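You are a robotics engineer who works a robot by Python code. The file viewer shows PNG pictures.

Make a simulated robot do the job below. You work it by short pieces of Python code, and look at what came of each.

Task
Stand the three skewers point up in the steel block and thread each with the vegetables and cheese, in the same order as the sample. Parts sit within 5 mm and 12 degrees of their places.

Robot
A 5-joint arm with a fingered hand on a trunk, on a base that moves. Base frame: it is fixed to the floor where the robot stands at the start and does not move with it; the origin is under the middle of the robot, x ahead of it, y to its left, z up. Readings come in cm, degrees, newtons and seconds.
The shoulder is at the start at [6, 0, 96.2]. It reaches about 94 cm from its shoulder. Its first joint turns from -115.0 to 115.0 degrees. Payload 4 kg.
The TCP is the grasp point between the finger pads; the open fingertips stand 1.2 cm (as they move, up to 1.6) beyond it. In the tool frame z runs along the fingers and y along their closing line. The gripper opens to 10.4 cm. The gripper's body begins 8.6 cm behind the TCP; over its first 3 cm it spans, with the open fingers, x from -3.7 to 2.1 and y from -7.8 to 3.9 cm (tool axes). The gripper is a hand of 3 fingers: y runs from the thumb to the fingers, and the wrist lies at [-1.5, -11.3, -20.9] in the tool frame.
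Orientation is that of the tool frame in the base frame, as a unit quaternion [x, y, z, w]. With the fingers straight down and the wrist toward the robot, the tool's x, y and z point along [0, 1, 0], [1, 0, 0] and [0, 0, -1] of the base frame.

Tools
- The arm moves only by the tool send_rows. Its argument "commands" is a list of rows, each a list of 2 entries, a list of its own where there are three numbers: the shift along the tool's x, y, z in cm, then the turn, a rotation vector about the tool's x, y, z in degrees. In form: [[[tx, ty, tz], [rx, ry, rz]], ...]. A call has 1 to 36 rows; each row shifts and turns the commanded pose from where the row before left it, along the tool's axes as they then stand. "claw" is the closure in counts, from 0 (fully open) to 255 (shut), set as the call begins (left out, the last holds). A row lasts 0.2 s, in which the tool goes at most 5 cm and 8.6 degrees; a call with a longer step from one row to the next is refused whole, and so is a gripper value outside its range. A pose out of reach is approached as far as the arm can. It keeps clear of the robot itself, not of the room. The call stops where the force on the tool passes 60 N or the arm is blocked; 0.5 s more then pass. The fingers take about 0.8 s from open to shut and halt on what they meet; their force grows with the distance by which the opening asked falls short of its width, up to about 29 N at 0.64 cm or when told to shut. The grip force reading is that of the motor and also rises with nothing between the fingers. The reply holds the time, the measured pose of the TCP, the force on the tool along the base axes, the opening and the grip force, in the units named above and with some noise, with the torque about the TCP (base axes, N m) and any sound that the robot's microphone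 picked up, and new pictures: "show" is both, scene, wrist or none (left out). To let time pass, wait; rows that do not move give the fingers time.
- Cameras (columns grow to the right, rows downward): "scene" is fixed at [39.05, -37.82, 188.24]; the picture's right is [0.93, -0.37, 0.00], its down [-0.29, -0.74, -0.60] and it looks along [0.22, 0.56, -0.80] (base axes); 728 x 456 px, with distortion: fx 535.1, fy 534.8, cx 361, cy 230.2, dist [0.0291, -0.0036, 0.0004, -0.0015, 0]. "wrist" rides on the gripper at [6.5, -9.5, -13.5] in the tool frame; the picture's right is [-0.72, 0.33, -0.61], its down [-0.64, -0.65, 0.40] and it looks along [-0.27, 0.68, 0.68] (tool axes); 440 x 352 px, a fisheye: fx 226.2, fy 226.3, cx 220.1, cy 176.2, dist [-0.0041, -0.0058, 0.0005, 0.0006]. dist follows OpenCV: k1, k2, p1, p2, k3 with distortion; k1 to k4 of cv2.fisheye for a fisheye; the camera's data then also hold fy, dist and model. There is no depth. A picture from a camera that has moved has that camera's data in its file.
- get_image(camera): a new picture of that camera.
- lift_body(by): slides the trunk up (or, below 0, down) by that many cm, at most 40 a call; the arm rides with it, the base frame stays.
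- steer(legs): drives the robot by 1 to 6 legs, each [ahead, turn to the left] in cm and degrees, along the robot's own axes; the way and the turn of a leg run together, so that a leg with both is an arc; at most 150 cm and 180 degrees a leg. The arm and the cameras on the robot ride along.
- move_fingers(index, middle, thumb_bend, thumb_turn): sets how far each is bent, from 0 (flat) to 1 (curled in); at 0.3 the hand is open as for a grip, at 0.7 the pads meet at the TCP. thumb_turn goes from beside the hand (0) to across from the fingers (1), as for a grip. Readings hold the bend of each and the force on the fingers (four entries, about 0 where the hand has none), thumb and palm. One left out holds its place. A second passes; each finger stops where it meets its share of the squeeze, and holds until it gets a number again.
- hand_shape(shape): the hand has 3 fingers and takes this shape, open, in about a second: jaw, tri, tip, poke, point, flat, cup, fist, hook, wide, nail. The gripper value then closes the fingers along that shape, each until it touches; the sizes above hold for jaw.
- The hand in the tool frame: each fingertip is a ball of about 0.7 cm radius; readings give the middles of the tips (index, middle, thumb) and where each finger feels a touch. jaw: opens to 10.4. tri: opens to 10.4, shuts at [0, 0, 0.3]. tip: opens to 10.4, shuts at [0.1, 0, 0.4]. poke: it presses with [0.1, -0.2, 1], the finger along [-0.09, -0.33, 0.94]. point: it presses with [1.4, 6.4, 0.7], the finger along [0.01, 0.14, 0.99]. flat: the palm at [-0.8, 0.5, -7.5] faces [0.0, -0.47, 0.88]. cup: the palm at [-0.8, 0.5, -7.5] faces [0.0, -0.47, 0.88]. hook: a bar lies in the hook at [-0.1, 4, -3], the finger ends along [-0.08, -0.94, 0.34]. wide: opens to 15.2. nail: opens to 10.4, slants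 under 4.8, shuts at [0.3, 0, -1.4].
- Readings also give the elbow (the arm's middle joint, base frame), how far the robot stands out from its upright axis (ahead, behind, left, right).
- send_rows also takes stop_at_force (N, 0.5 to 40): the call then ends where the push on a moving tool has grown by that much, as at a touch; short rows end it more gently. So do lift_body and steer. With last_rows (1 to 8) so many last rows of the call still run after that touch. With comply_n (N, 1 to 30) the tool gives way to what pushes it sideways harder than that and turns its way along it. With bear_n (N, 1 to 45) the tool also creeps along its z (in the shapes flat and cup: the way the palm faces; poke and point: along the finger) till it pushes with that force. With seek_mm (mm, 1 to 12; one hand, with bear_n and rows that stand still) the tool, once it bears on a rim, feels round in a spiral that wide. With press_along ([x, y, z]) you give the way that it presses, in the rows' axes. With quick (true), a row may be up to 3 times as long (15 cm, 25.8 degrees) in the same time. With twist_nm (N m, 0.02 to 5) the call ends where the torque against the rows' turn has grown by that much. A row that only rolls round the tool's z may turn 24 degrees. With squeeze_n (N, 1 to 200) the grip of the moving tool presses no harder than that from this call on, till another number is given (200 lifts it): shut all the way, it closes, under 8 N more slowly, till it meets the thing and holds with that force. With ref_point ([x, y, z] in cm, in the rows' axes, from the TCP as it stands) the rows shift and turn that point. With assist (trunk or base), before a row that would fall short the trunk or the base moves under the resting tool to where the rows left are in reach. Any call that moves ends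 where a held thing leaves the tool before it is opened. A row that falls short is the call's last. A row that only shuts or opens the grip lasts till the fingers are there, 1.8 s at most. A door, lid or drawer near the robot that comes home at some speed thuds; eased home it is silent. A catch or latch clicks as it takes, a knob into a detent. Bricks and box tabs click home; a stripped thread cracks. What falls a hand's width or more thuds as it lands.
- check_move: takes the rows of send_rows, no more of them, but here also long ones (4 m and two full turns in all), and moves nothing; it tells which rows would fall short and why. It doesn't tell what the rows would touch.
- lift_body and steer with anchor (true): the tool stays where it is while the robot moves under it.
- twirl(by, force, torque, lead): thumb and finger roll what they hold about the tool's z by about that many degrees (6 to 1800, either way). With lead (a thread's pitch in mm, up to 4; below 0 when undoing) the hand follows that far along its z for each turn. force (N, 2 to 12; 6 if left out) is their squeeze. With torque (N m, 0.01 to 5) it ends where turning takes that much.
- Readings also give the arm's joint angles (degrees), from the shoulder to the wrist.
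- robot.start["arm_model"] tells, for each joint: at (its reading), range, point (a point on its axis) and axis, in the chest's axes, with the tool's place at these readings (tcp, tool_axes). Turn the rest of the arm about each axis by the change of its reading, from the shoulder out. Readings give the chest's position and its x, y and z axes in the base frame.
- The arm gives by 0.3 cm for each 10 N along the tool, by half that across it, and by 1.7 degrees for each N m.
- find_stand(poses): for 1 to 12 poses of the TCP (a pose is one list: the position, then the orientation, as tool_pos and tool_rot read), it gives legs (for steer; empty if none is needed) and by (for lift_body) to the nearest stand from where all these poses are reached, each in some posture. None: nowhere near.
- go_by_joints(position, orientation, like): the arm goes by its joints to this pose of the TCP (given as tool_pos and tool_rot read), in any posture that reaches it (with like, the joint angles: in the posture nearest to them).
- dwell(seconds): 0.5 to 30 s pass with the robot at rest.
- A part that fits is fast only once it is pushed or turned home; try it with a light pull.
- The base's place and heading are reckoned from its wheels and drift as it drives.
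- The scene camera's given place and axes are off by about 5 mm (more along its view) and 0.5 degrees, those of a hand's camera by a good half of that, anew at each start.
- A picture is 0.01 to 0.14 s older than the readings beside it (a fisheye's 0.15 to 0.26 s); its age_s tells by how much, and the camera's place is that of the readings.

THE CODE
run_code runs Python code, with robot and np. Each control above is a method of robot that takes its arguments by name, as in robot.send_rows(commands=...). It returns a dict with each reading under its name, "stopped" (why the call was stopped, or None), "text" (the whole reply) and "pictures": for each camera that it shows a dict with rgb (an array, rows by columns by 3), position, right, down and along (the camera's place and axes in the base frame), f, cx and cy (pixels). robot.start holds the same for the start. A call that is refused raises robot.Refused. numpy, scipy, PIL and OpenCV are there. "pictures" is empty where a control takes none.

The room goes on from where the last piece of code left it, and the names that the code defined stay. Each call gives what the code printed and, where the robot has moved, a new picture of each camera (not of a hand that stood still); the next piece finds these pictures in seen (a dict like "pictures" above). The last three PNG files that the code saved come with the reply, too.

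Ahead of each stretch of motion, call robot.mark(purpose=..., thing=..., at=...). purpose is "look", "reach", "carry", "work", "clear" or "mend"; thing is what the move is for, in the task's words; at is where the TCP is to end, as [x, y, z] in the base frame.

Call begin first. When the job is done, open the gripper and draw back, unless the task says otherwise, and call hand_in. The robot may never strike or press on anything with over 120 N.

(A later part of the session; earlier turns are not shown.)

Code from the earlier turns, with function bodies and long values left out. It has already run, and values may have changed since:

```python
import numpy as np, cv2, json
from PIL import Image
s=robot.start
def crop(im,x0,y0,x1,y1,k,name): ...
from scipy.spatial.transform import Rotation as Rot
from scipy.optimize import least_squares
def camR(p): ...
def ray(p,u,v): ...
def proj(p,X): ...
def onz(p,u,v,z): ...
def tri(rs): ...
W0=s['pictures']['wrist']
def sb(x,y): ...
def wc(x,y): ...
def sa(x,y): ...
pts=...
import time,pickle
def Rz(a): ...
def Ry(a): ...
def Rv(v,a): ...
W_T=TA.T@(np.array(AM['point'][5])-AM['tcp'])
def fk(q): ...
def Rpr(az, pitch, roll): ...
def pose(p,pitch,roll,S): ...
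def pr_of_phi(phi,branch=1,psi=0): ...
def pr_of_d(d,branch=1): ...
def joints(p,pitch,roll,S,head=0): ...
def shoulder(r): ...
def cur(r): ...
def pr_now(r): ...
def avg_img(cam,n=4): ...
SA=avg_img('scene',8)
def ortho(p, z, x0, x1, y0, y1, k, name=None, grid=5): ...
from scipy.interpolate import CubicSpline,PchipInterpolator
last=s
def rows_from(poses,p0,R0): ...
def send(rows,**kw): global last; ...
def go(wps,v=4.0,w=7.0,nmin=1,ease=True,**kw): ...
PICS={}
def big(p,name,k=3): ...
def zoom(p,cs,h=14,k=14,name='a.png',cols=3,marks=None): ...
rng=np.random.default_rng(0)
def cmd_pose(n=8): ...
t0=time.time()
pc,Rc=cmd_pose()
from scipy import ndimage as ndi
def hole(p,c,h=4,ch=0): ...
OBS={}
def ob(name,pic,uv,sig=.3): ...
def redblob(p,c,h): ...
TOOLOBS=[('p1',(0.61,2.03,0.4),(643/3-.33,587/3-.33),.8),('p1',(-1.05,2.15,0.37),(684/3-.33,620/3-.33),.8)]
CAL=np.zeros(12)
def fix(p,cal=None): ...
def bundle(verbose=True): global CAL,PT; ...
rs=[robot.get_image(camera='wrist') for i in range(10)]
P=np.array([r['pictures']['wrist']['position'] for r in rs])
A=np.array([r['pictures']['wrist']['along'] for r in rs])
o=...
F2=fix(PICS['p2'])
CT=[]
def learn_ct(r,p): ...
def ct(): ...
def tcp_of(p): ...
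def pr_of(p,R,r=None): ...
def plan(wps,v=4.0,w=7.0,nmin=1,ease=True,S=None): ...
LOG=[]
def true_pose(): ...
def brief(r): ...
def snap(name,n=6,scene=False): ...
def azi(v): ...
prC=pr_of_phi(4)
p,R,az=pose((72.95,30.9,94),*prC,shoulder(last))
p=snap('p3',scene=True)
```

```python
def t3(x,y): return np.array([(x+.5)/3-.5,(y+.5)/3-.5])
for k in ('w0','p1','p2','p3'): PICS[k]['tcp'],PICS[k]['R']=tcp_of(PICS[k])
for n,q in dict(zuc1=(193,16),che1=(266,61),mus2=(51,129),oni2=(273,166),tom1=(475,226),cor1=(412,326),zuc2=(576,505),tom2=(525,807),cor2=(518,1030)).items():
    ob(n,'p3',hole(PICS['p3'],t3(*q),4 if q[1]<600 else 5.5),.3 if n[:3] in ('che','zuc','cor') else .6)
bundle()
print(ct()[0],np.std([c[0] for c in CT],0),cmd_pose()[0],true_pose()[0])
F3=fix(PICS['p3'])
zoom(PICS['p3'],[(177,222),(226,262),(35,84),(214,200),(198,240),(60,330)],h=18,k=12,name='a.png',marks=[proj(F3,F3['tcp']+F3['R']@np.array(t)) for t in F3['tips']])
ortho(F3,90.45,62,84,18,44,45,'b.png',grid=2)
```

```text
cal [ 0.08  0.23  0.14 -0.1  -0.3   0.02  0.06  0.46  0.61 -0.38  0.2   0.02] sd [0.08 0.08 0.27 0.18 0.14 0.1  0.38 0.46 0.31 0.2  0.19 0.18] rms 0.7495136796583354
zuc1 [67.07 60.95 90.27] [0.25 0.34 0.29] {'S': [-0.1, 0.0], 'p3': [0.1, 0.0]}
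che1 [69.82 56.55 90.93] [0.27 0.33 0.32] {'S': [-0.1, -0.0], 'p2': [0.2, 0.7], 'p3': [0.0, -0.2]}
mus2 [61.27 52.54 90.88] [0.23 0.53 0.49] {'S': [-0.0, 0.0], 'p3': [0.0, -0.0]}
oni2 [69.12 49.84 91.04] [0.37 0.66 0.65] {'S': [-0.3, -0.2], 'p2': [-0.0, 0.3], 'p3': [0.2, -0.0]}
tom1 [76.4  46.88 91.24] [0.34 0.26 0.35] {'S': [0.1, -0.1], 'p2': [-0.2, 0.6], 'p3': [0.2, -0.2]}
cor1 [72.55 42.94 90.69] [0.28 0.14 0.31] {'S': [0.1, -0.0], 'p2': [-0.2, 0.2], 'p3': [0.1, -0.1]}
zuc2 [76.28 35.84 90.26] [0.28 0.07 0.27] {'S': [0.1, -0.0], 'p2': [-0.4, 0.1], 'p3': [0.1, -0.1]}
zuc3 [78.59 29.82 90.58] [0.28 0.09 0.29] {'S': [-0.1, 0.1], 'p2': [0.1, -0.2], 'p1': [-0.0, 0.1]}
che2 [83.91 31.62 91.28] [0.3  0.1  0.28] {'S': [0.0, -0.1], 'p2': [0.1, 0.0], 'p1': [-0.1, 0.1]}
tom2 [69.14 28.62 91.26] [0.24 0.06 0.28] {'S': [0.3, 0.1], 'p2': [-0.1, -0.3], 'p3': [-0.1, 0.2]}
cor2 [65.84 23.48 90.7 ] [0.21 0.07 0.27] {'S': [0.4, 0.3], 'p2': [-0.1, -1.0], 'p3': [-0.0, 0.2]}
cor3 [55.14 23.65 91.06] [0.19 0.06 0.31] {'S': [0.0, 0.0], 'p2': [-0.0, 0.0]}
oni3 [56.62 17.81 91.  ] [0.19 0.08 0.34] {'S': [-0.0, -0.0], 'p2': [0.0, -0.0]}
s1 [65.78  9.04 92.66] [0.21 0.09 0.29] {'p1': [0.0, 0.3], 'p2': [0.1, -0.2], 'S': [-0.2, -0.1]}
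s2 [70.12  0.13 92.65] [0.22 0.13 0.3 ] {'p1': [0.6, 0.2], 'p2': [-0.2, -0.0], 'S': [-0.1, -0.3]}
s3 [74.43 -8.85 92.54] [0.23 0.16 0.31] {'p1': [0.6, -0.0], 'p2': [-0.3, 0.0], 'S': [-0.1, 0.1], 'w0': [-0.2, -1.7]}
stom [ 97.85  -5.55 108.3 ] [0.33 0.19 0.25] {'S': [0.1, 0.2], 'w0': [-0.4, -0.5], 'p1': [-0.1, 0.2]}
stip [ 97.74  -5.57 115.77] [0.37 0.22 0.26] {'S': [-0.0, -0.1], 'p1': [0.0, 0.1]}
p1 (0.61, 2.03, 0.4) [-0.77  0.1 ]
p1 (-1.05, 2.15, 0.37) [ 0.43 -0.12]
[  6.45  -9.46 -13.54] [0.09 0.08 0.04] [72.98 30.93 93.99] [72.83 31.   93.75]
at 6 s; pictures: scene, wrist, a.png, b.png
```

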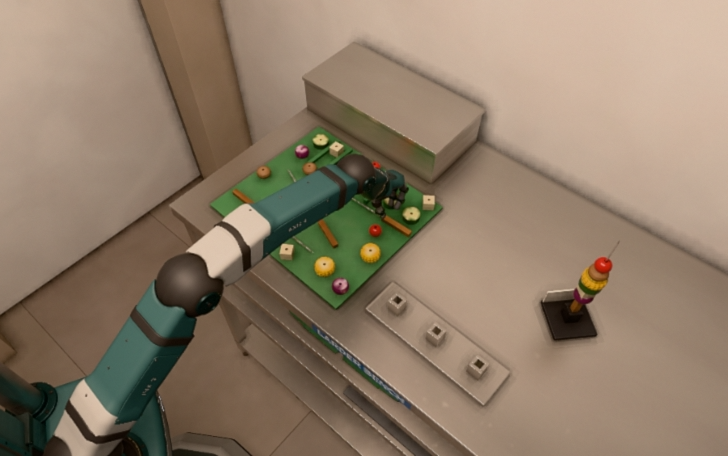

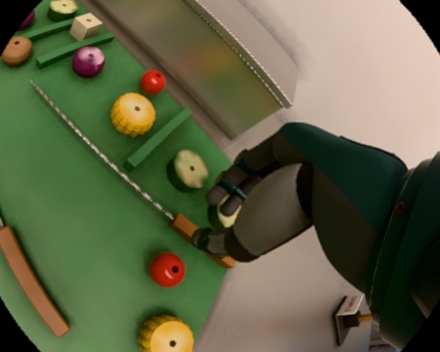

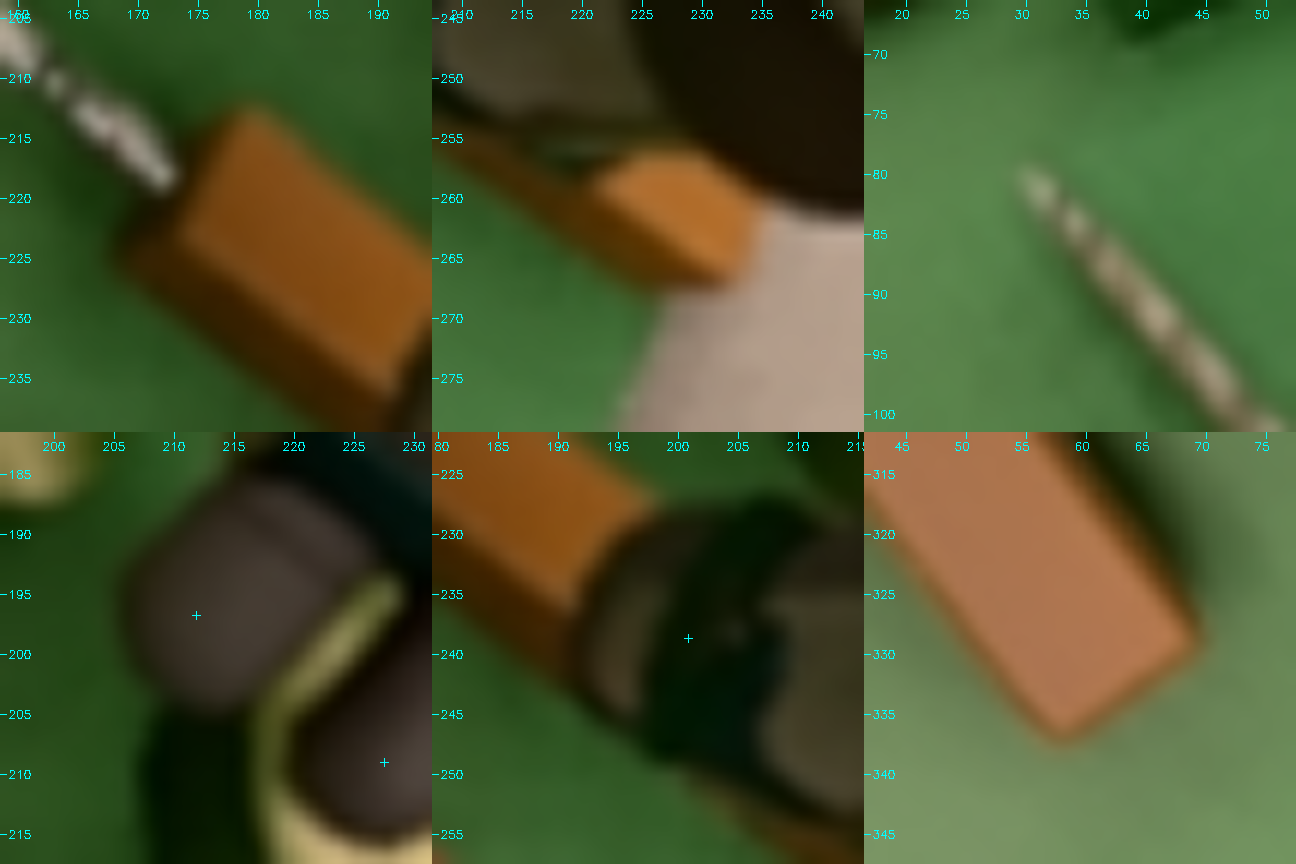

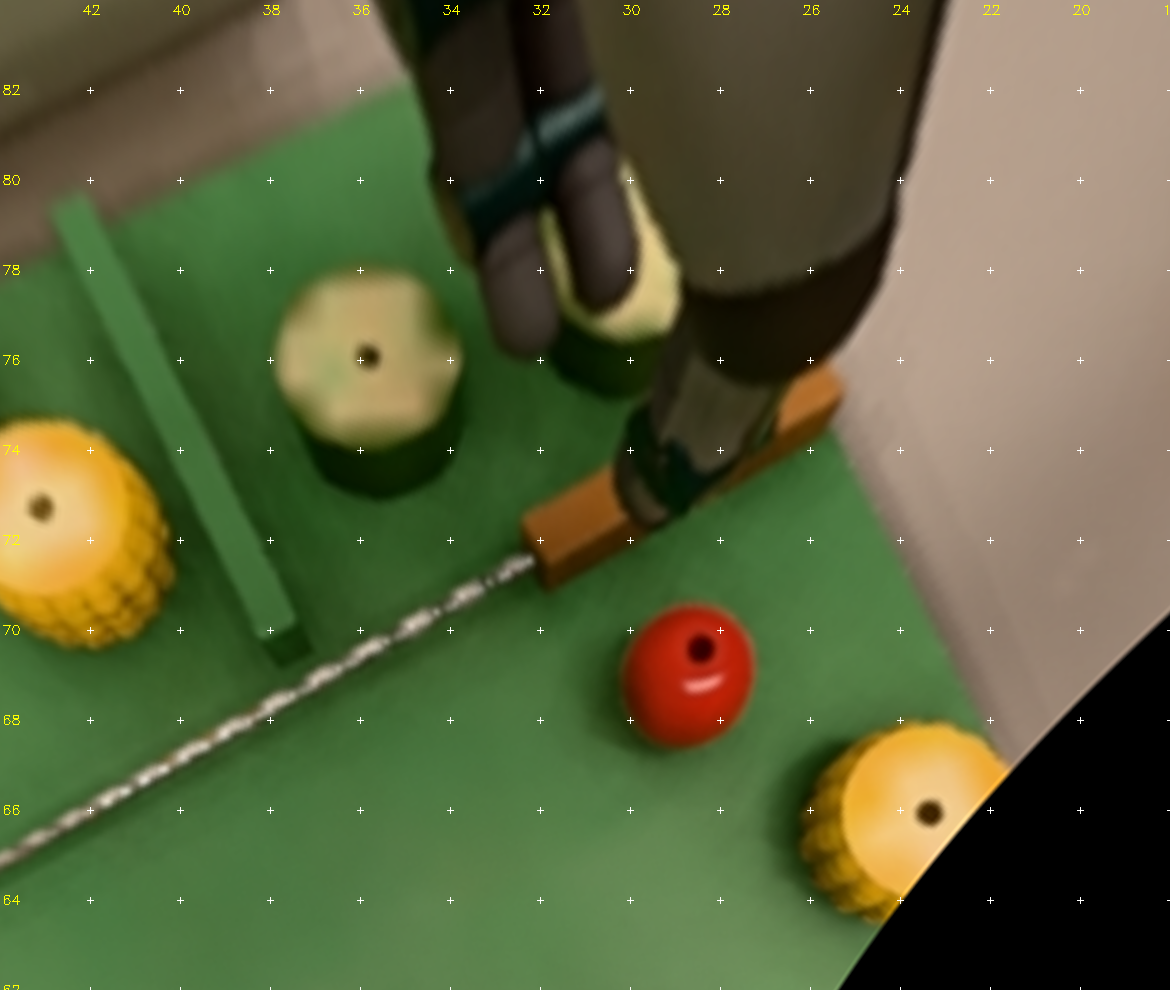

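```python
q=avg_img('wrist',6);print(q['age_s'],PICS['p3']['age_s'],q['position'],PICS['p3']['position'])
for n in ('cor1','zuc2','cor2','che1'): print(n,hole(q,OBS[n]['p3'][0],4.5),hole(PICS['p3'],OBS[n]['p3'][0],4.5))
q2=dict(rs[0]['pictures']['wrist']);q2['rgb']=np.mean([r['pictures']['wrist']['rgb'] for r in rs],0).astype(np.uint8);print(q2['position'],PICS['p2']['position'],q2['along']*100,PICS['p2']['along']*100)
for n in ('cor1','zuc2','cor2','che1'): print(n,hole(q2,OBS[n]['p2'][0],4.5),hole(PICS['p2'],OBS[n]['p2'][0],4.5))
print([r['pictures']['wrist']['rgb'].mean().round(1) for r in rs])
for r,p,R in LOG:
    pf,Rf=fk(r['joint angles']);print(p,r['tool_pos'],pf+r['chest position'],r['joint angles'])
for k in ('p1','p2','p3'): print(k,PICS[k]['tcp'])
# two-view heights
for n in ('cor2','cor1','zuc2','che1','tom2'):
    print(n,[(a,b,tri([ray(fix(PICS[a]),*OBS[n][a][0]),ray(fix(PICS[b]),*OBS[n][b][0])])[0]) for a,b in [('p2','p3'),('S','p3'),('S','p2')]])
```

```text
0.183 0.183 [ 60.97  32.82 106.8 ] [ 60.97  32.82 106.8 ]
cor1 [136.89 108.33] [136.89 108.33]
zuc2 [191.77 168.11] [191.77 168.11]
cor2 [172.27 343.23] [172.28 343.23]
che1 [88.29 19.86] [88.29 19.86]
[ 59.85  22.65 114.66] [ 59.85  22.65 114.66] [ 73.05  -8.18 -67.8 ] [ 73.05  -8.18 -67.8 ]
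cor1 [67.69 83.67] [67.69 83.67]
zuc2 [111.95 113.65] [111.95 113.65]
cor2 [101.61 235.36] [101.61 235.35]
che1 [27.11 34.4 ] [27.11 34.41]
[np.float64(105.4), np.float64(115.7), np.float64(118.0), np.float64(104.3), np.float64(105.5), np.float64(116.8), np.float64(113.5), np.float64(115.7), np.float64(104.9), np.float64(115.8)]
[72.83 31.   93.75] [72.79, 30.85, 93.8] [72.86 30.86 93.82] [-23.9, 45.4, 0.0, 54.7, 0.0, 42.7, -6.6]
p1 [ 68.07  -3.   103.99]
p2 [ 70.69  18.87 101.14]
p3 [72.83 31.   93.75]
cor2 [('p2', 'p3', array([65.88, 23.39, 90.5 ])), ('S', 'p3', array([65.8 , 23.55, 90.77])), ('S', 'p2', array([65.72, 23.39, 90.97]))]
cor1 [('p2', 'p3', array([72.66, 43.05, 90.54])), ('S', 'p3', array([72.62, 43.05, 90.53])), ('S', 'p2', array([72.91, 43.63, 89.89]))]
zuc2 [('p2', 'p3', array([76.44, 35.9 , 90.09])), ('S', 'p3', array([76.27, 35.86, 90.23])), ('S', 'p2', array([76.28, 35.83, 90.29]))]
che1 [('p2', 'p3', array([69.79, 56.51, 91.01])), ('S', 'p3', array([70.01, 57.03, 90.51])), ('S', 'p2', array([69.84, 56.65, 90.92]))]
tom2 [('p2', 'p3', array([69.19, 28.61, 91.16])), ('S', 'p3', array([69.11, 28.65, 91.29])), ('S', 'p2', array([69.09, 28.6 , 91.32]))]
at 6 s; pictures: none, as the robot has not moved
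```

```python
last=robot.dwell(seconds=0.5);brief(last)
q=snap('p3b');print(q['age_s'],q['position'],PICS['p3']['position'],q['along']*100,PICS['p3']['along']*100,q['right']*100,PICS['p3']['right']*100)
for n in ('cor1','zuc2','cor2','che1'): print(n,hole(q,OBS[n]['p3'][0],4.5),hole(PICS['p3'],OBS[n]['p3'][0],4.5))
print(last['tool_pos'],last['tool_rot'],last['joint angles'],CT[-1][0],CT[-2][0])
```

```text
t 6.6 stop None pos [72.8  30.97 93.76] pr [142.79  -6.56] F [0.3, -0.1, -0.6] gap 2.37 grip 0.1 ff [0.1, 0.0, 0.0, 0.1, 0.0, 0.0] chest [-0.04, 0.01, 96.16]
    ['mean force: [0.23, 0.13, -0.02]']
0.193 [ 60.95  32.82 106.8 ] [ 60.97  32.82 106.8 ] [ 75.03   5.82 -65.86] [ 75.04   5.82 -65.85] [ 61.42 -43.02  66.16] [ 61.41 -42.99  66.18]
cor1 [137.23 108.94] [136.89 108.33]
zuc2 [192.04 168.63] [191.77 168.11]
cor2 [172.56 344.19] [172.28 343.23]
che1 [88.63 19.97] [88.29 19.86]
[72.77, 30.86, 93.8] [0.505, 0.862, -0.017, 0.03] [-23.9, 45.4, 0.0, 54.7, 0.0, 42.7, -6.6] [  6.57  -9.34 -13.49] [  6.58  -9.33 -13.5 ]
at 7 s; pictures: scene, wrist
```

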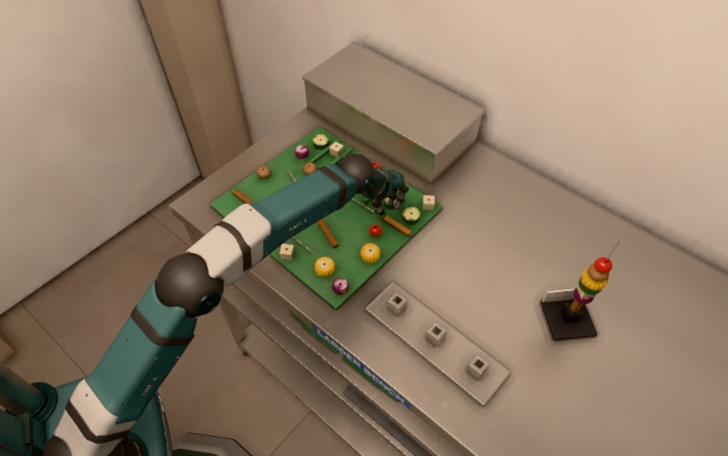

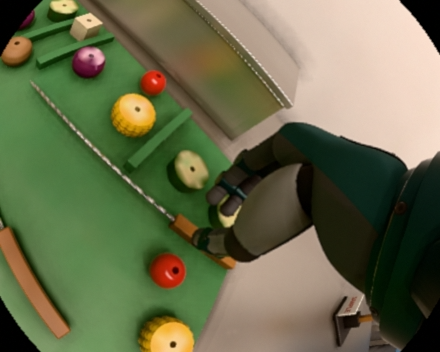

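```python
for n in list(OBS):
    if 'p3' in OBS[n]:
        uv,sg=OBS[n].pop('p3');ob(n,'p3b',hole(PICS['p3b'],uv+[.3,.6],4 if uv[1]<200 else 5.5),sg)
SLACK={'p1':.15,'p2':.2,'w0':.15};SHIFT={}
def fix(p,cal=None,sh=None):
    cal=CAL if cal is None else cal
    x=cal[:6] if p['model']=='fisheye' else cal[6:];C=camR(p);q=dict(p)
    q['position']=np.array(p['position'])+C@x[:3]+(p.get('shift',0) if sh is None else sh);C=C@Rot.from_rotvec(np.radians(x[3:])).as_matrix()
    q['right'],q['down'],q['along']=C.T;return q
def bundle(verbose=True):
    global CAL,PT
    names=[n for n in OBS if len(OBS[n])>1];sl=list(SLACK);m=12+3*len(sl)
    X0=np.array([tri([ray(fix(PICS[k]),*v[0]) for k,v in OBS[n].items()])[0] for n in names])
    sg=np.r_[[.3,.3,.3,.3,.3,.3,.5,.5,1,.5,.5,.5],np.repeat([SLACK[k] for k in sl],3)]
    def res(x):
        sh=dict(zip(sl,x[12:m].reshape(-1,3)))
        F={k:fix(PICS[k],x[:12],sh.get(k,np.zeros(3))) for k in {k for n in names for k in OBS[n]}};X=x[m:].reshape(-1,3);o=[x[:m]/sg]
        for n,P in zip(names,X):
            for k,(uv,sig) in OBS[n].items(): o.append((proj(F[k],P)-uv)/sig)
        for k,P,uv,sig in TOOLOBS: p0,R0=tcp_of(PICS[k]);o.append((proj(fix(PICS[k],x[:12],0),p0+R0@P)-uv)/sig)
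        for a,b in (('zuc2','zuc3'),('zuc1','zuc2'),('cor1','cor2'),('cor2','cor3'),('che1','che2'),('s1','s2'),('s2','s3'),('tom1','tom2')):
            if a in names and b in names: o.append([(X[names.index(a),2]-X[names.index(b),2])/.03])
        return np.concatenate(o)
    r=least_squares(res,np.r_[CAL,np.zeros(m-12),X0.ravel()],loss='soft_l1');CAL=r.x[:12];PT=dict(zip(names,r.x[m:].reshape(-1,3)))
    for k,v in zip(sl,r.x[12:m].reshape(-1,3)): PICS[k]['shift']=v
    sd=np.sqrt(np.diag(np.linalg.inv(r.jac.T@r.jac)))
    print('cal',CAL,'sd',sd[:12],'rms',np.sqrt(np.mean(r.fun**2)),{k:PICS[k]['shift'] for k in sl})
    if verbose:
        for i,n in enumerate(names): print(n,PT[n],sd[m+3*i:m+3+3*i],{k:(proj(fix(PICS[k]),PT[n])-v[0]).round(1).tolist() for k,v in OBS[n].items()})
        for k,P,uv,sig in TOOLOBS: p0,R0=tcp_of(PICS[k]);print(k,P,proj(fix(PICS[k],None,0),p0+R0@P)-uv)
ob('hc1','p2',(100,150.3),.7);ob('hc1','p3b',(173.3,223.6),.6);ob('hc2','p2',(104.3,144),.7);ob('hc2','p3b',(179.5,212.3),.6);ob('hc3','p2',(152.3,181),.7);ob('hc3','p3b',(233.5,267.8),.7)
ob('hc0','p2',(98.2,156),.8);ob('hc0','p3b',(168,225.8),.8)
bundle()
F3=fix(PICS['p3b']);zt=np.mean([PT[k][2] for k in ('hc1','hc2','hc3')])
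print(zt,[onz(F3,*OBS[k]['p3b'][0],zt) for k in ('hc1','hc2','hc3')],onz(F3,30.3,80,zt-.9))
```

```text
cal [-0.01  0.25 -0.08 -0.03 -0.03  0.05 -0.17  0.39  0.21 -0.43  0.25  0.05] sd [0.08 0.08 0.27 0.2  0.15 0.13 0.38 0.43 0.39 0.19 0.18 0.2 ] rms 0.3571071207084122 {'p1': array([-0.11, -0.11, -0.07]), 'p2': array([-0.  ,  0.07, -0.21]), 'w0': array([0.09, 0.03, 0.05])}
zuc1 [66.93 60.89 90.41] [0.26 0.2  0.25] {'S': [-0.1, 0.0], 'p3b': [0.1, 0.0]}
che1 [69.66 56.36 91.15] [0.27 0.21 0.26] {'S': [0.0, 0.1], 'p2': [0.1, -0.0], 'p3b': [-0.1, -0.1]}
mus2 [61.13 52.6  90.89] [0.23 0.54 0.5 ] {'S': [-0.0, 0.1], 'p3b': [0.0, -0.0]}
oni2 [69.05 49.95 90.99] [0.37 0.65 0.64] {'S': [-0.3, -0.2], 'p2': [-0.1, -0.1], 'p3b': [0.1, 0.2]}
tom1 [76.19 46.72 91.46] [0.29 0.15 0.26] {'S': [-0.0, -0.0], 'p2': [-0.0, 0.2], 'p3b': [0.1, -0.1]}
cor1 [72.36 42.81 90.88] [0.25 0.09 0.25] {'S': [0.0, 0.0], 'p2': [-0.1, -0.0], 'p3b': [0.0, 0.0]}
zuc2 [76.1  35.78 90.41] [0.25 0.06 0.25] {'S': [0.0, -0.1], 'p2': [-0.1, 0.1], 'p3b': [0.1, -0.0]}
zuc3 [78.58 29.93 90.41] [0.25 0.08 0.25] {'S': [0.0, 0.1], 'p2': [0.1, -0.1], 'p1': [-0.1, 0.1]}
che2 [83.92 31.72 91.15] [0.29 0.1  0.26] {'S': [0.1, -0.1], 'p2': [0.0, 0.1], 'p1': [-0.1, 0.1]}
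tom2 [68.91 28.58 91.46] [0.22 0.07 0.26] {'S': [-0.0, -0.2], 'p2': [0.1, 0.2], 'p3b': [-0.0, -0.1]}
cor2 [65.62 23.46 90.88] [0.2  0.07 0.25] {'S': [0.1, -0.0], 'p2': [0.0, -0.0], 'p3b': [-0.1, 0.0]}
cor3 [55.01 23.76 90.88] [0.18 0.08 0.25] {'S': [0.1, 0.0], 'p2': [-0.1, 0.0]}
oni3 [56.49 17.9  90.81] [0.18 0.1  0.3 ] {'S': [0.0, 0.0], 'p2': [-0.0, 0.0]}
s1 [65.67  9.06 92.47] [0.2  0.11 0.26] {'p1': [-0.1, 0.0], 'p2': [0.1, -0.1], 'S': [-0.2, 0.1]}
s2 [70.02  0.07 92.48] [0.21 0.15 0.26] {'p1': [0.2, -0.0], 'p2': [-0.1, 0.0], 'S': [-0.0, -0.0]}
s3 [74.33 -8.92 92.47] [0.22 0.18 0.26] {'p1': [0.2, -0.3], 'p2': [-0.1, 0.1], 'S': [-0.2, 0.1], 'w0': [0.0, -0.1]}
stom [ 97.74  -5.66 108.47] [0.33 0.22 0.25] {'S': [0.1, -0.0], 'w0': [-0.1, -0.0], 'p1': [0.0, 0.1]}
stip [ 97.64  -5.68 115.94] [0.37 0.25 0.27] {'S': [-0.0, -0.1], 'p1': [0.0, 0.1]}
hc1 [71.62 31.76 90.08] [0.32 0.08 0.43] {'p2': [-0.6, 0.9], 'p3b': [0.3, -0.3]}
hc2 [72.85 32.4  89.88] [0.29 0.07 0.35] {'p2': [-0.0, 0.1], 'p3b': [0.0, -0.0]}
hc3 [75.27 25.03 90.35] [0.32 0.12 0.37] {'p2': [0.4, -0.8], 'p3b': [-0.4, 0.4]}
hc0 [71.71 31.73 88.89] [0.29 0.08 0.4 ] {'p2': [0.1, -0.1], 'p3b': [-0.1, 0.1]}
p1 (0.61, 2.03, 0.4) [-0.52  0.28]
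p1 (-1.05, 2.15, 0.37) [ 0.49 -0.07]
90.10696140649782 [array([71.56, 31.75, 90.11]), array([72.69, 32.41, 90.11]), array([75.56, 24.92, 90.11])] [62.81 48.83 89.21]
at 7 s; pictures: none, as the robot has not moved
```

```python
Z=[[0,0,0],[0,0,0]]
def line_rows(pts_,pr=None):
    p0,R0=cmd_pose();pr=pr or pr_of(p0,R0);S=shoulder(last)
    return rows_from([pose(p,*pr,S)[:2] for p in pts_],p0,R0)
zs=[93.3,92.6,91.9,91.3,90.9,90.65,90.5,90.38,90.26,90.14,90.02,89.9,89.8,89.7]
send(line_rows([(73.1,30.95,z) for z in zs],prC),stop_at_force=1.5)
print(last['tool_pos'],cmd_pose()[0],last['fingertips'],last['torque'])
p=snap('p4');big(p,'a.png')
```

```text
t 9.5 stop stopped in row 11: the force on the tool changed by as much as was asked; the commanded pose now lies on the row's line, as far along as the tool got pos [73.05 31.06 90.25] pr [142.72  -6.66] F [0.9, -0.3, 0.3] gap 2.38 grip 0.1 ff [0.8, 0.1, 0.0, 0.0, 0.0, 0.1] chest [-0.04, 0.0, 96.16]
    ['touch: [[1.02, 1.95, 1.2], -, -]', "stopped in row 11: the force on the tool changed by as much as was asked; the commanded pose now lies on the row's line, as far along as the tool got"]
[73.06, 31.06, 90.32] [73.1  30.95 90.3 ] [[0.67, 1.82, 0.39], [-1.13, 1.91, 0.42], [0.03, -2.02, 0.26]] [0.04, -0.02, 0.0]
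at 10 s; pictures: scene, wrist, a.png
```

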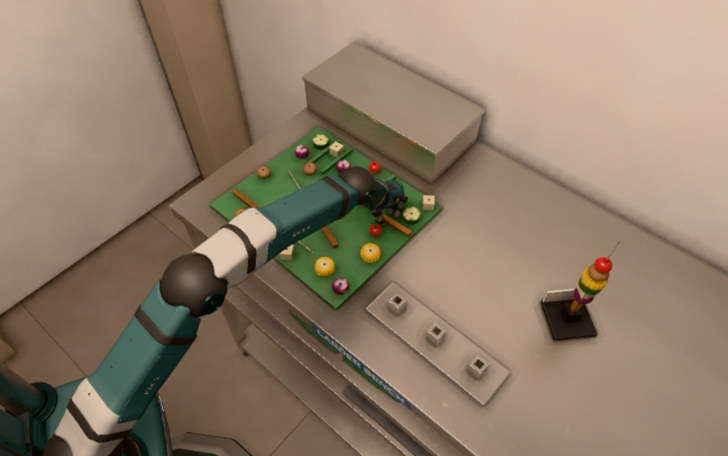

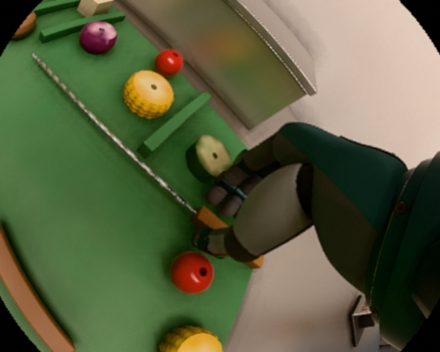

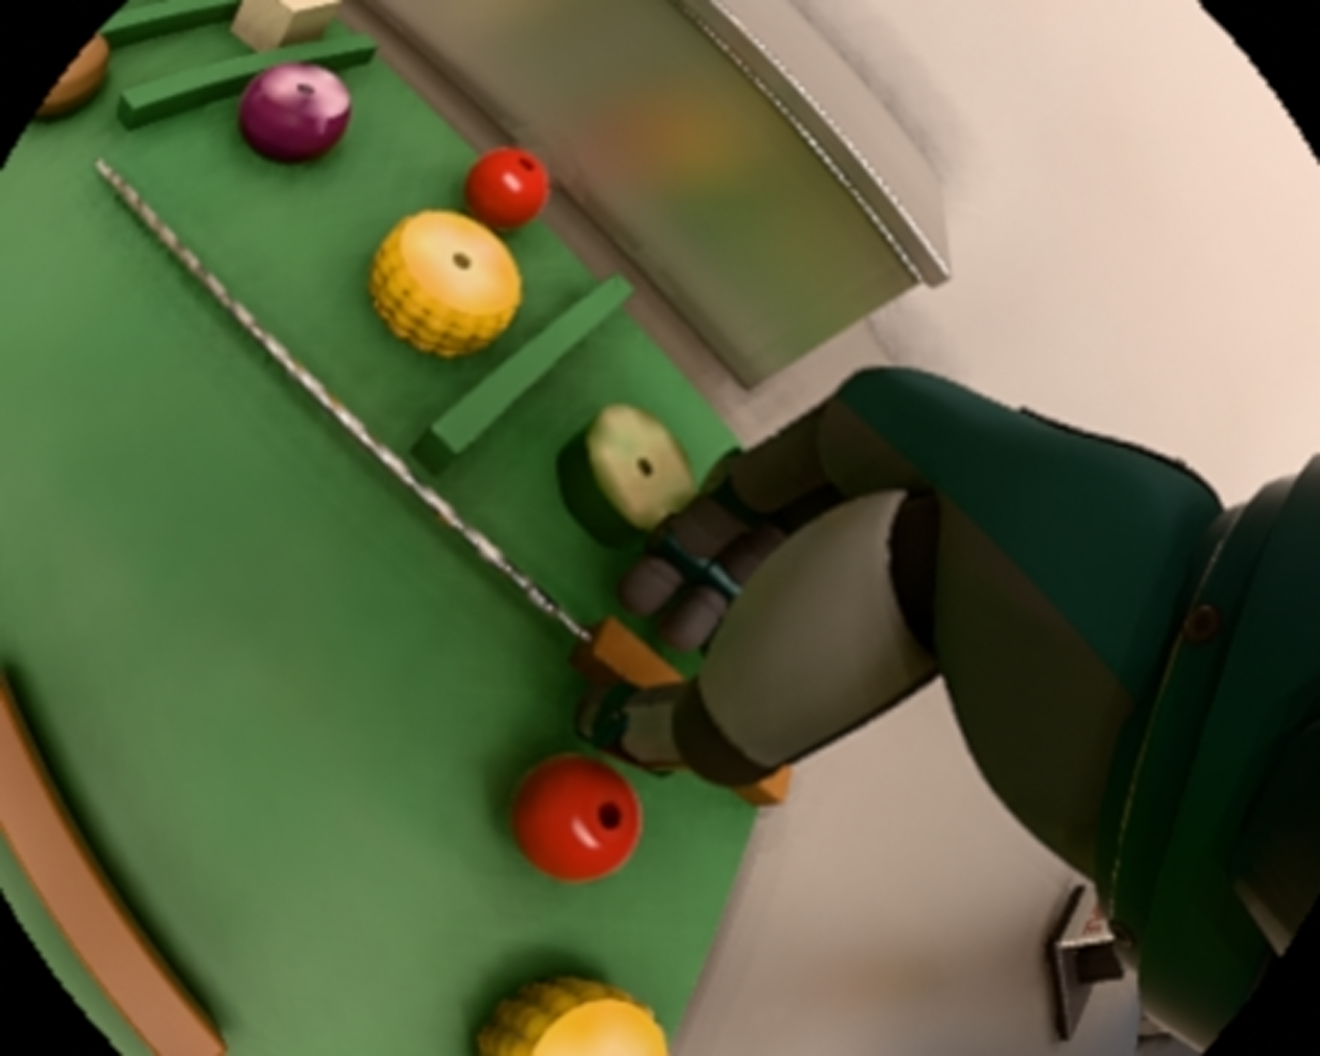

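```python
send([Z],claw=255,squeeze_n=20)
print(last['fingertips'],last['torque'])
p=snap('p5');big(p,'a.png')
```

```text
t 10.6 stop None pos [73.03 30.99 90.24] pr [142.75  -6.69] F [-0.1, -1.1, 1.5] gap 0.83 grip 19.8 ff [10.3, 4.6, 0.1, 0.1, 13.7, 0.0] chest [-0.04, 0.01, 96.16]
    ['mean force: [0.1, 0.2, 1.1]', 'touch: [[0.59, 0.54, 0.51], [-1.12, 0.44, 0.4], [0.05, -0.79, 0.33]]']
[[0.57, 0.99, 0.32], [-1.06, 1.03, 0.53], [0.05, -1.27, 0.24]] [0.03, -0.02, 0.01]
at 11 s; pictures: scene, wrist, a.png
```

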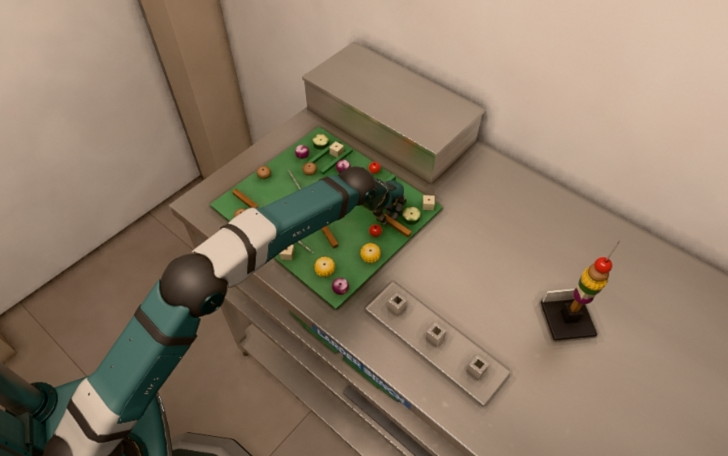

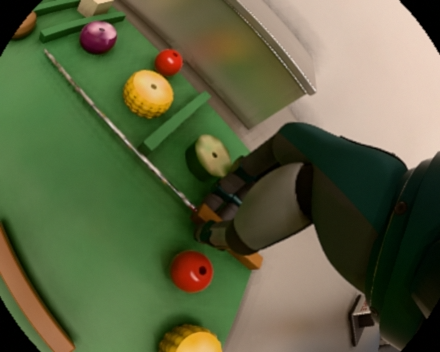

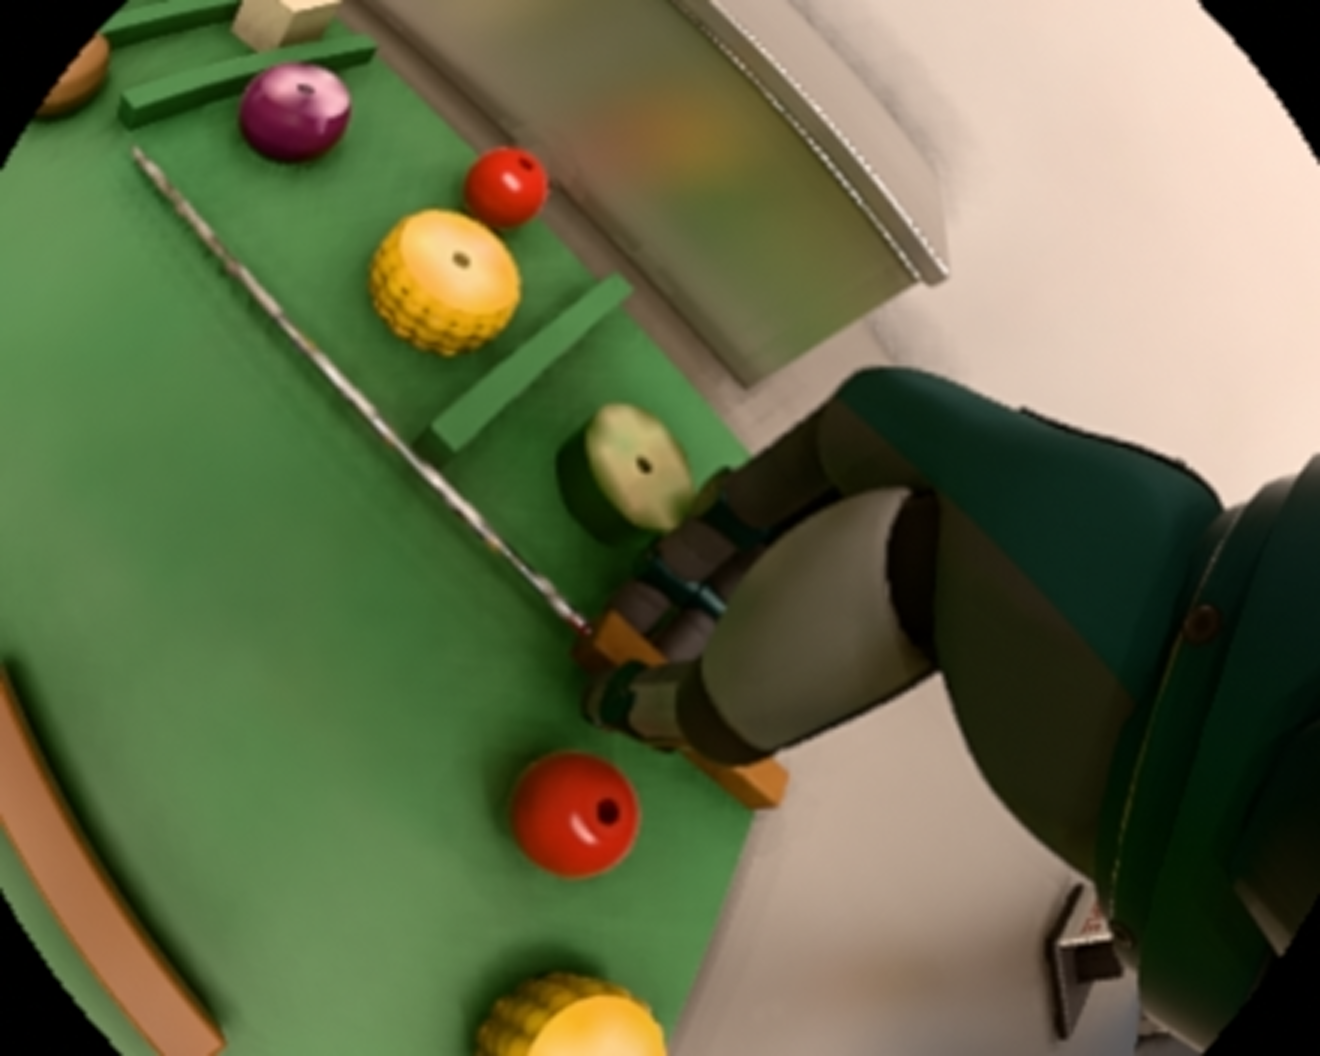

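```python
robot.mark(purpose='carry',thing='first skewer',at=[74.3,-8.9,96])
prU=pr_of_phi(-86)
rows,ks=plan([((73.05,30.9,94),*prC),((73,27,100),138,8),((74,5,104),104,70),((74.2,-8.6,102),*prU)],v=3.5,w=7)
print(len(rows),robot.check_move(commands=rows)['text'])
S=shoulder(last)
for k in ks:
    p,R,_=pose(k[:3],k[3],k[4],S);print(k,'tip',p+R@[20.5,1,-1],'end',p+R@[-6.6,0,1],'wrist',p+R@W_T)
```

```text
21 every row is in reach
fingertips at the last pose, as now bent (base frame): [[75.1, -9.3, 102.6], [75.0, -9.3, 100.9], [73.9, -7.3, 102.0]]
[ 73.05  30.93  92.22 142.82  -6.63] tip [63.92 49.33 91.79] end [76.29 25.12 91.68] wrist [ 63.17  25.35 113.2 ]
[ 73.04  30.53  95.65 142.4   -5.26] tip [64.37 49.16 95.51] end [76.14 24.66 95.02] wrist [ 63.01  24.87 116.53]
[ 73.02  29.09  98.13 140.65   0.33] tip [66.23 48.45 99.24] end [75.53 22.99 97.1 ] wrist [ 62.31  23.05 118.56]
[ 73.    27.59  99.65 138.77   5.94] tip [ 68.13  47.4  102.11] end [74.91 21.36 98.2 ] wrist [ 61.53  21.21 119.56]
[ 73.01  25.99 100.42 136.61  11.41] tip [ 70.    45.95 104.29] end [74.34 19.73 98.54] wrist [ 60.65  19.32 119.7 ]
[ 73.04  24.4  101.04 134.2   16.83] tip [ 71.79  44.2  106.39] end [73.83 18.2  98.7 ] wrist [ 59.71  17.47 119.56]
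[ 73.1   22.82 101.58 131.62  22.21] tip [ 73.46  42.17 108.48] end [73.4  16.77 98.77] wrist [ 58.73  15.69 119.23]
[ 73.17  21.22 102.07 128.87  27.56] tip [ 74.96  39.85 110.55] end [73.05 15.41 98.78] wrist [ 57.73  13.97 118.74]
[ 73.26  19.59 102.5  126.    32.89] tip [ 76.27  37.25 112.58] end [72.78 14.11 98.72] wrist [ 56.73  12.31 118.07]
[ 73.37  17.91 102.88 123.03  38.19] tip [ 77.35  34.36 114.54] end [72.6  12.82 98.62] wrist [ 55.76  10.68 117.25]
[ 73.48  16.16 103.2  119.96  43.48] tip [ 78.19  31.18 116.4 ] end [72.51 11.53 98.49] wrist [ 54.82   9.1  116.27]
[ 73.59  14.31 103.47 116.84  48.75] tip [ 78.77  27.73 118.14] end [72.51 10.19 98.33] wrist [ 53.94   7.53 115.16]
[ 73.71  12.32 103.69 113.67  54.  ] tip [ 79.09  24.01 119.71] end [72.59  8.77 98.15] wrist [ 53.13   5.95 113.92]
[ 73.82  10.18 103.85 110.47  59.25] tip [ 79.15  19.99 121.1 ] end [72.74  7.21 97.97] wrist [ 52.39   4.35 112.56]
[ 73.92   7.81 103.96 107.29  64.49] tip [ 78.96  15.68 122.26] end [72.97  5.45 97.79] wrist [ 51.75   2.67 111.11]
[ 74.     5.15 104.   104.17  69.72] tip [ 78.52  11.04 123.16] end [73.24  3.42 97.6 ] wrist [ 51.21   0.88 109.57]
[ 74.06   2.02 103.82 101.11  74.85] tip [ 77.85   5.93 123.64] end [73.56  0.89 97.27] wrist [ 50.77  -1.17 107.83]
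[ 74.12  -1.42 103.35  98.29  79.49] tip [ 77.03   0.72 123.58] end [73.91 -2.02 96.71] wrist [ 50.49  -3.39 105.91]
[ 74.16  -4.85 102.74  95.77  83.53] tip [ 76.13  -4.17 123.18] end [74.27 -5.01 96.07] wrist [ 50.36  -5.57 104.01]
[ 74.19  -7.41 102.24  94.    86.33] tip [ 75.4   -7.69 122.75] end [74.55 -7.28 95.57] wrist [ 50.34  -7.2  102.6 ]
[ 74.2   -8.6  102.    93.19  87.59] tip [ 75.04  -9.3  122.52] end [74.68 -8.36 95.35] wrist [ 50.36  -7.97 101.95]
at 11 s; pictures: scene, wrist
```

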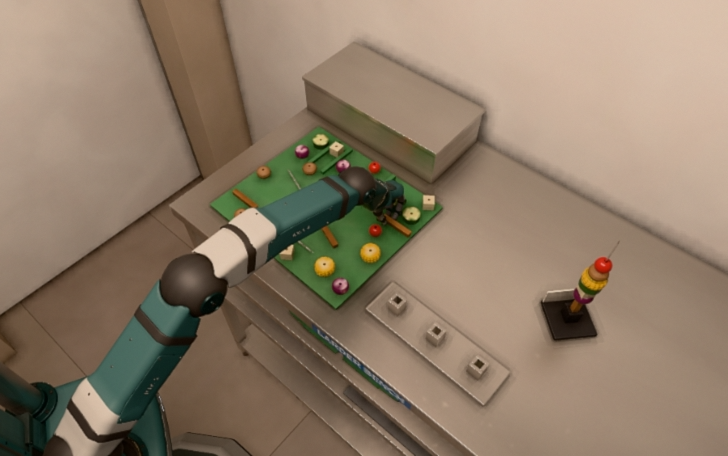

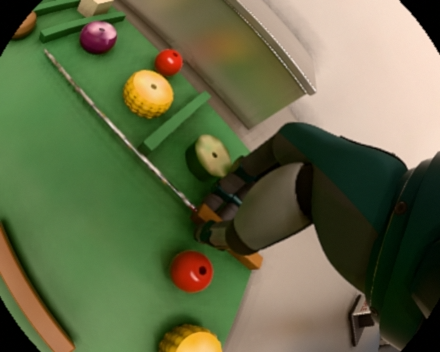

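```python
F5=fix(PICS['p5']);tipw=onz(F5,*t3(135,149),89.25);print(F5['R'].T@(tipw-F5['tcp']))
prU=pr_of_d([-1,-.055,.05]);print(prU)
rows,ks=plan([((73.05,30.9,94),*prC),((73,27,100),138,8),((73.8,5,104),104,70),((73.8,-9.1,102),*prU)],v=3.2,w=7)
send(rows+[Z])
print(last['fingertips'],last['torque'],last['joint angles'])
p=snap('p6',scene=True);big(p,'a.png');crop(PICS['p6_s']['rgb'],300,200,600,456,4,'b.png')
```

```text
[20.17  0.94 -0.4 ]
(np.float64(90.3869927207162), np.float64(85.76783562103975))
t 15.7 stop None pos [ 73.8   -8.99 102.07] pr [90.37 85.44] F [0.1, -0.4, -1.1] gap 0.64 grip 20.1 ff [12.0, 7.5, 0.1, 0.1, 19.6, 0.1] chest [-0.04, -0.01, 96.16]
    ['touch: [[0.61, 0.59, 0.36], [-1.08, 0.52, 0.43], [-0.06, -0.71, 0.27]]']
[[0.57, 0.99, 0.32], [-1.06, 1.03, 0.53], [-0.06, -1.25, 0.36]] [0.0, 0.01, 0.04] [10.7, 26.3, 0.0, 112.1, 0.0, -48.0, 85.5]
at 16 s; pictures: scene, wrist, a.png, b.png
```

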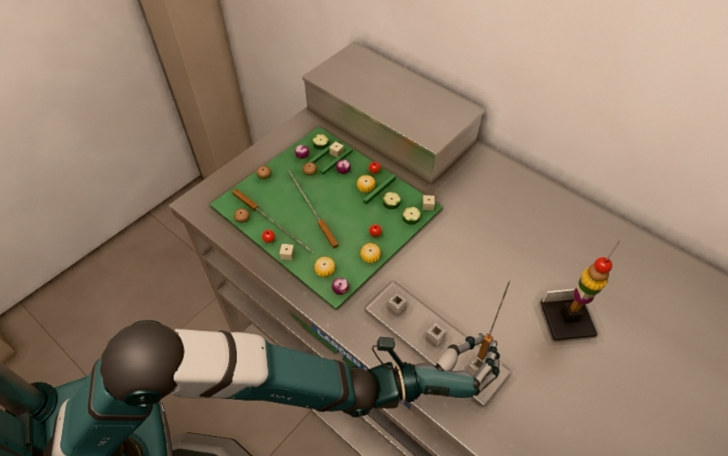

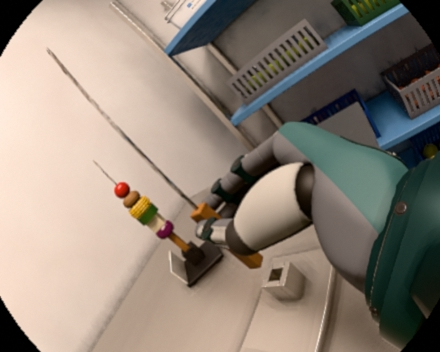

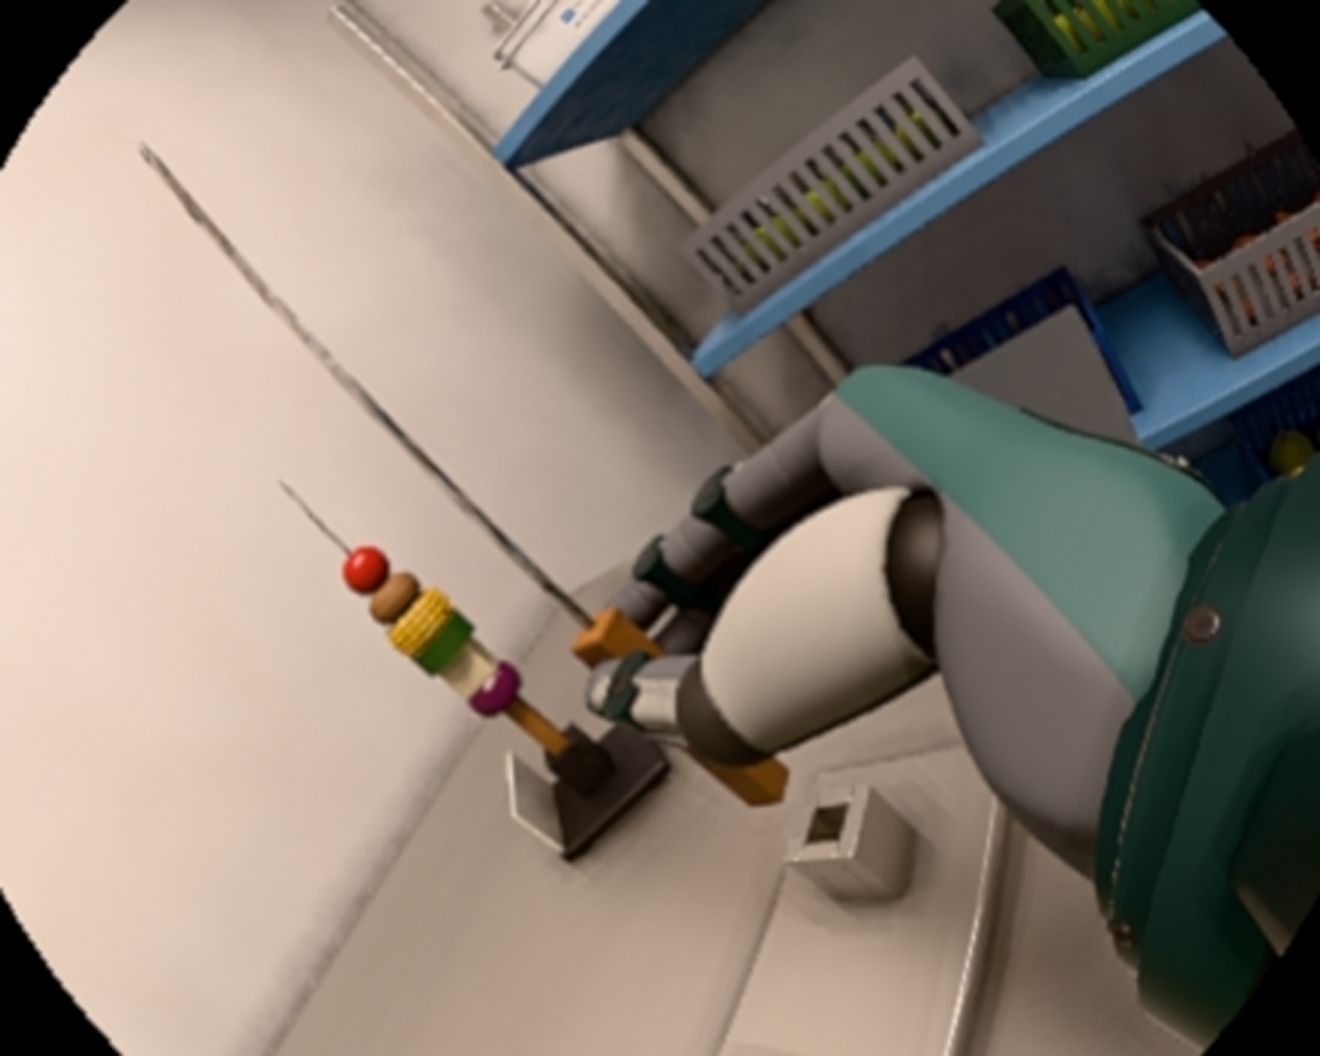

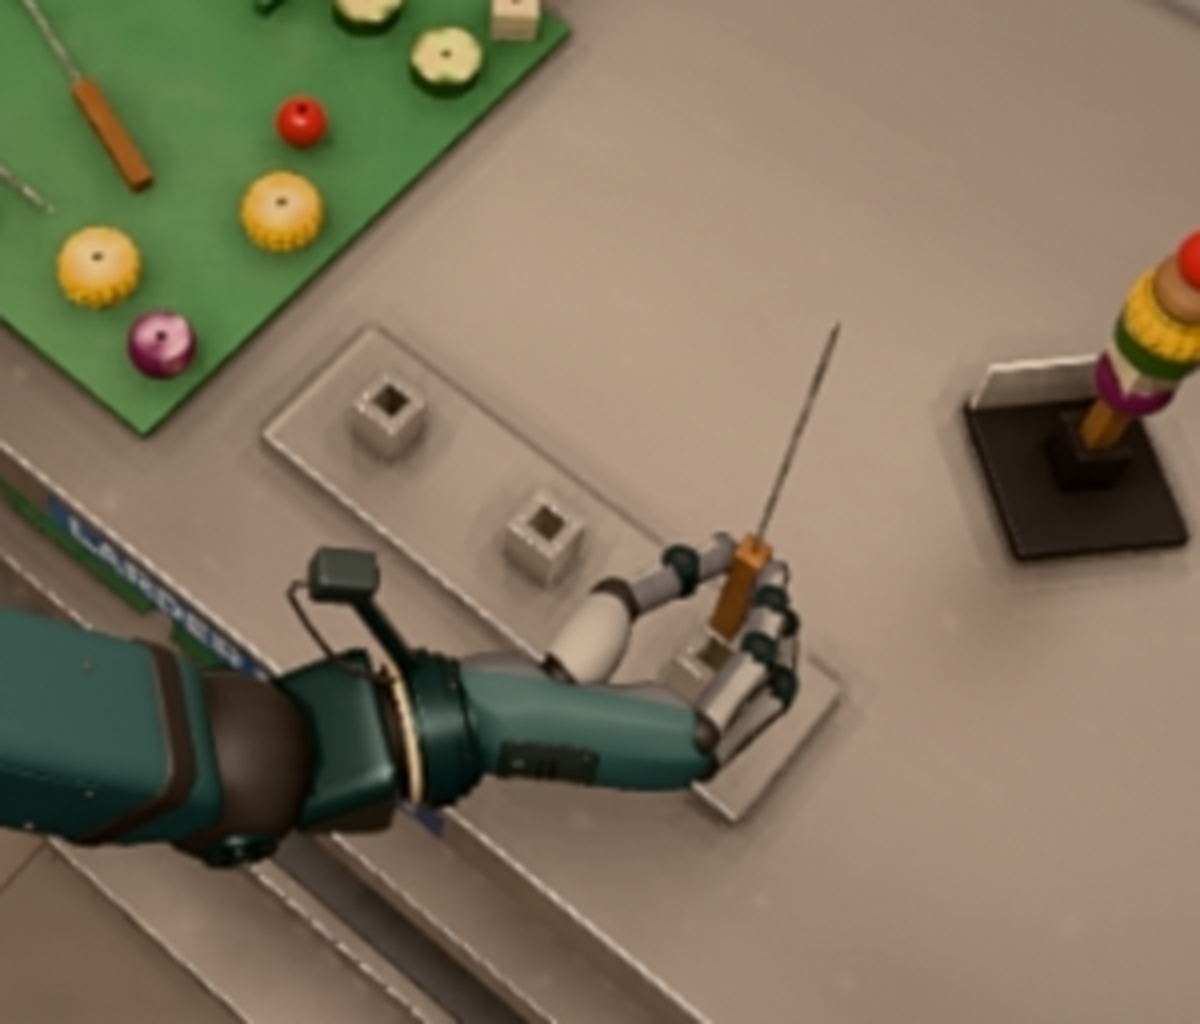

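```python
zoom(PICS['p6'],[(50,52),(199,212),(252,258),(277,274),(96,163),(122,190)],h=16,k=13,name='a.png')
zoom(PICS['p6_s'],[(509,283),(488,339),(480,360)],h=12,k=18,name='b.png')
```

```text
at 16 s; pictures: a.png, b.png
```

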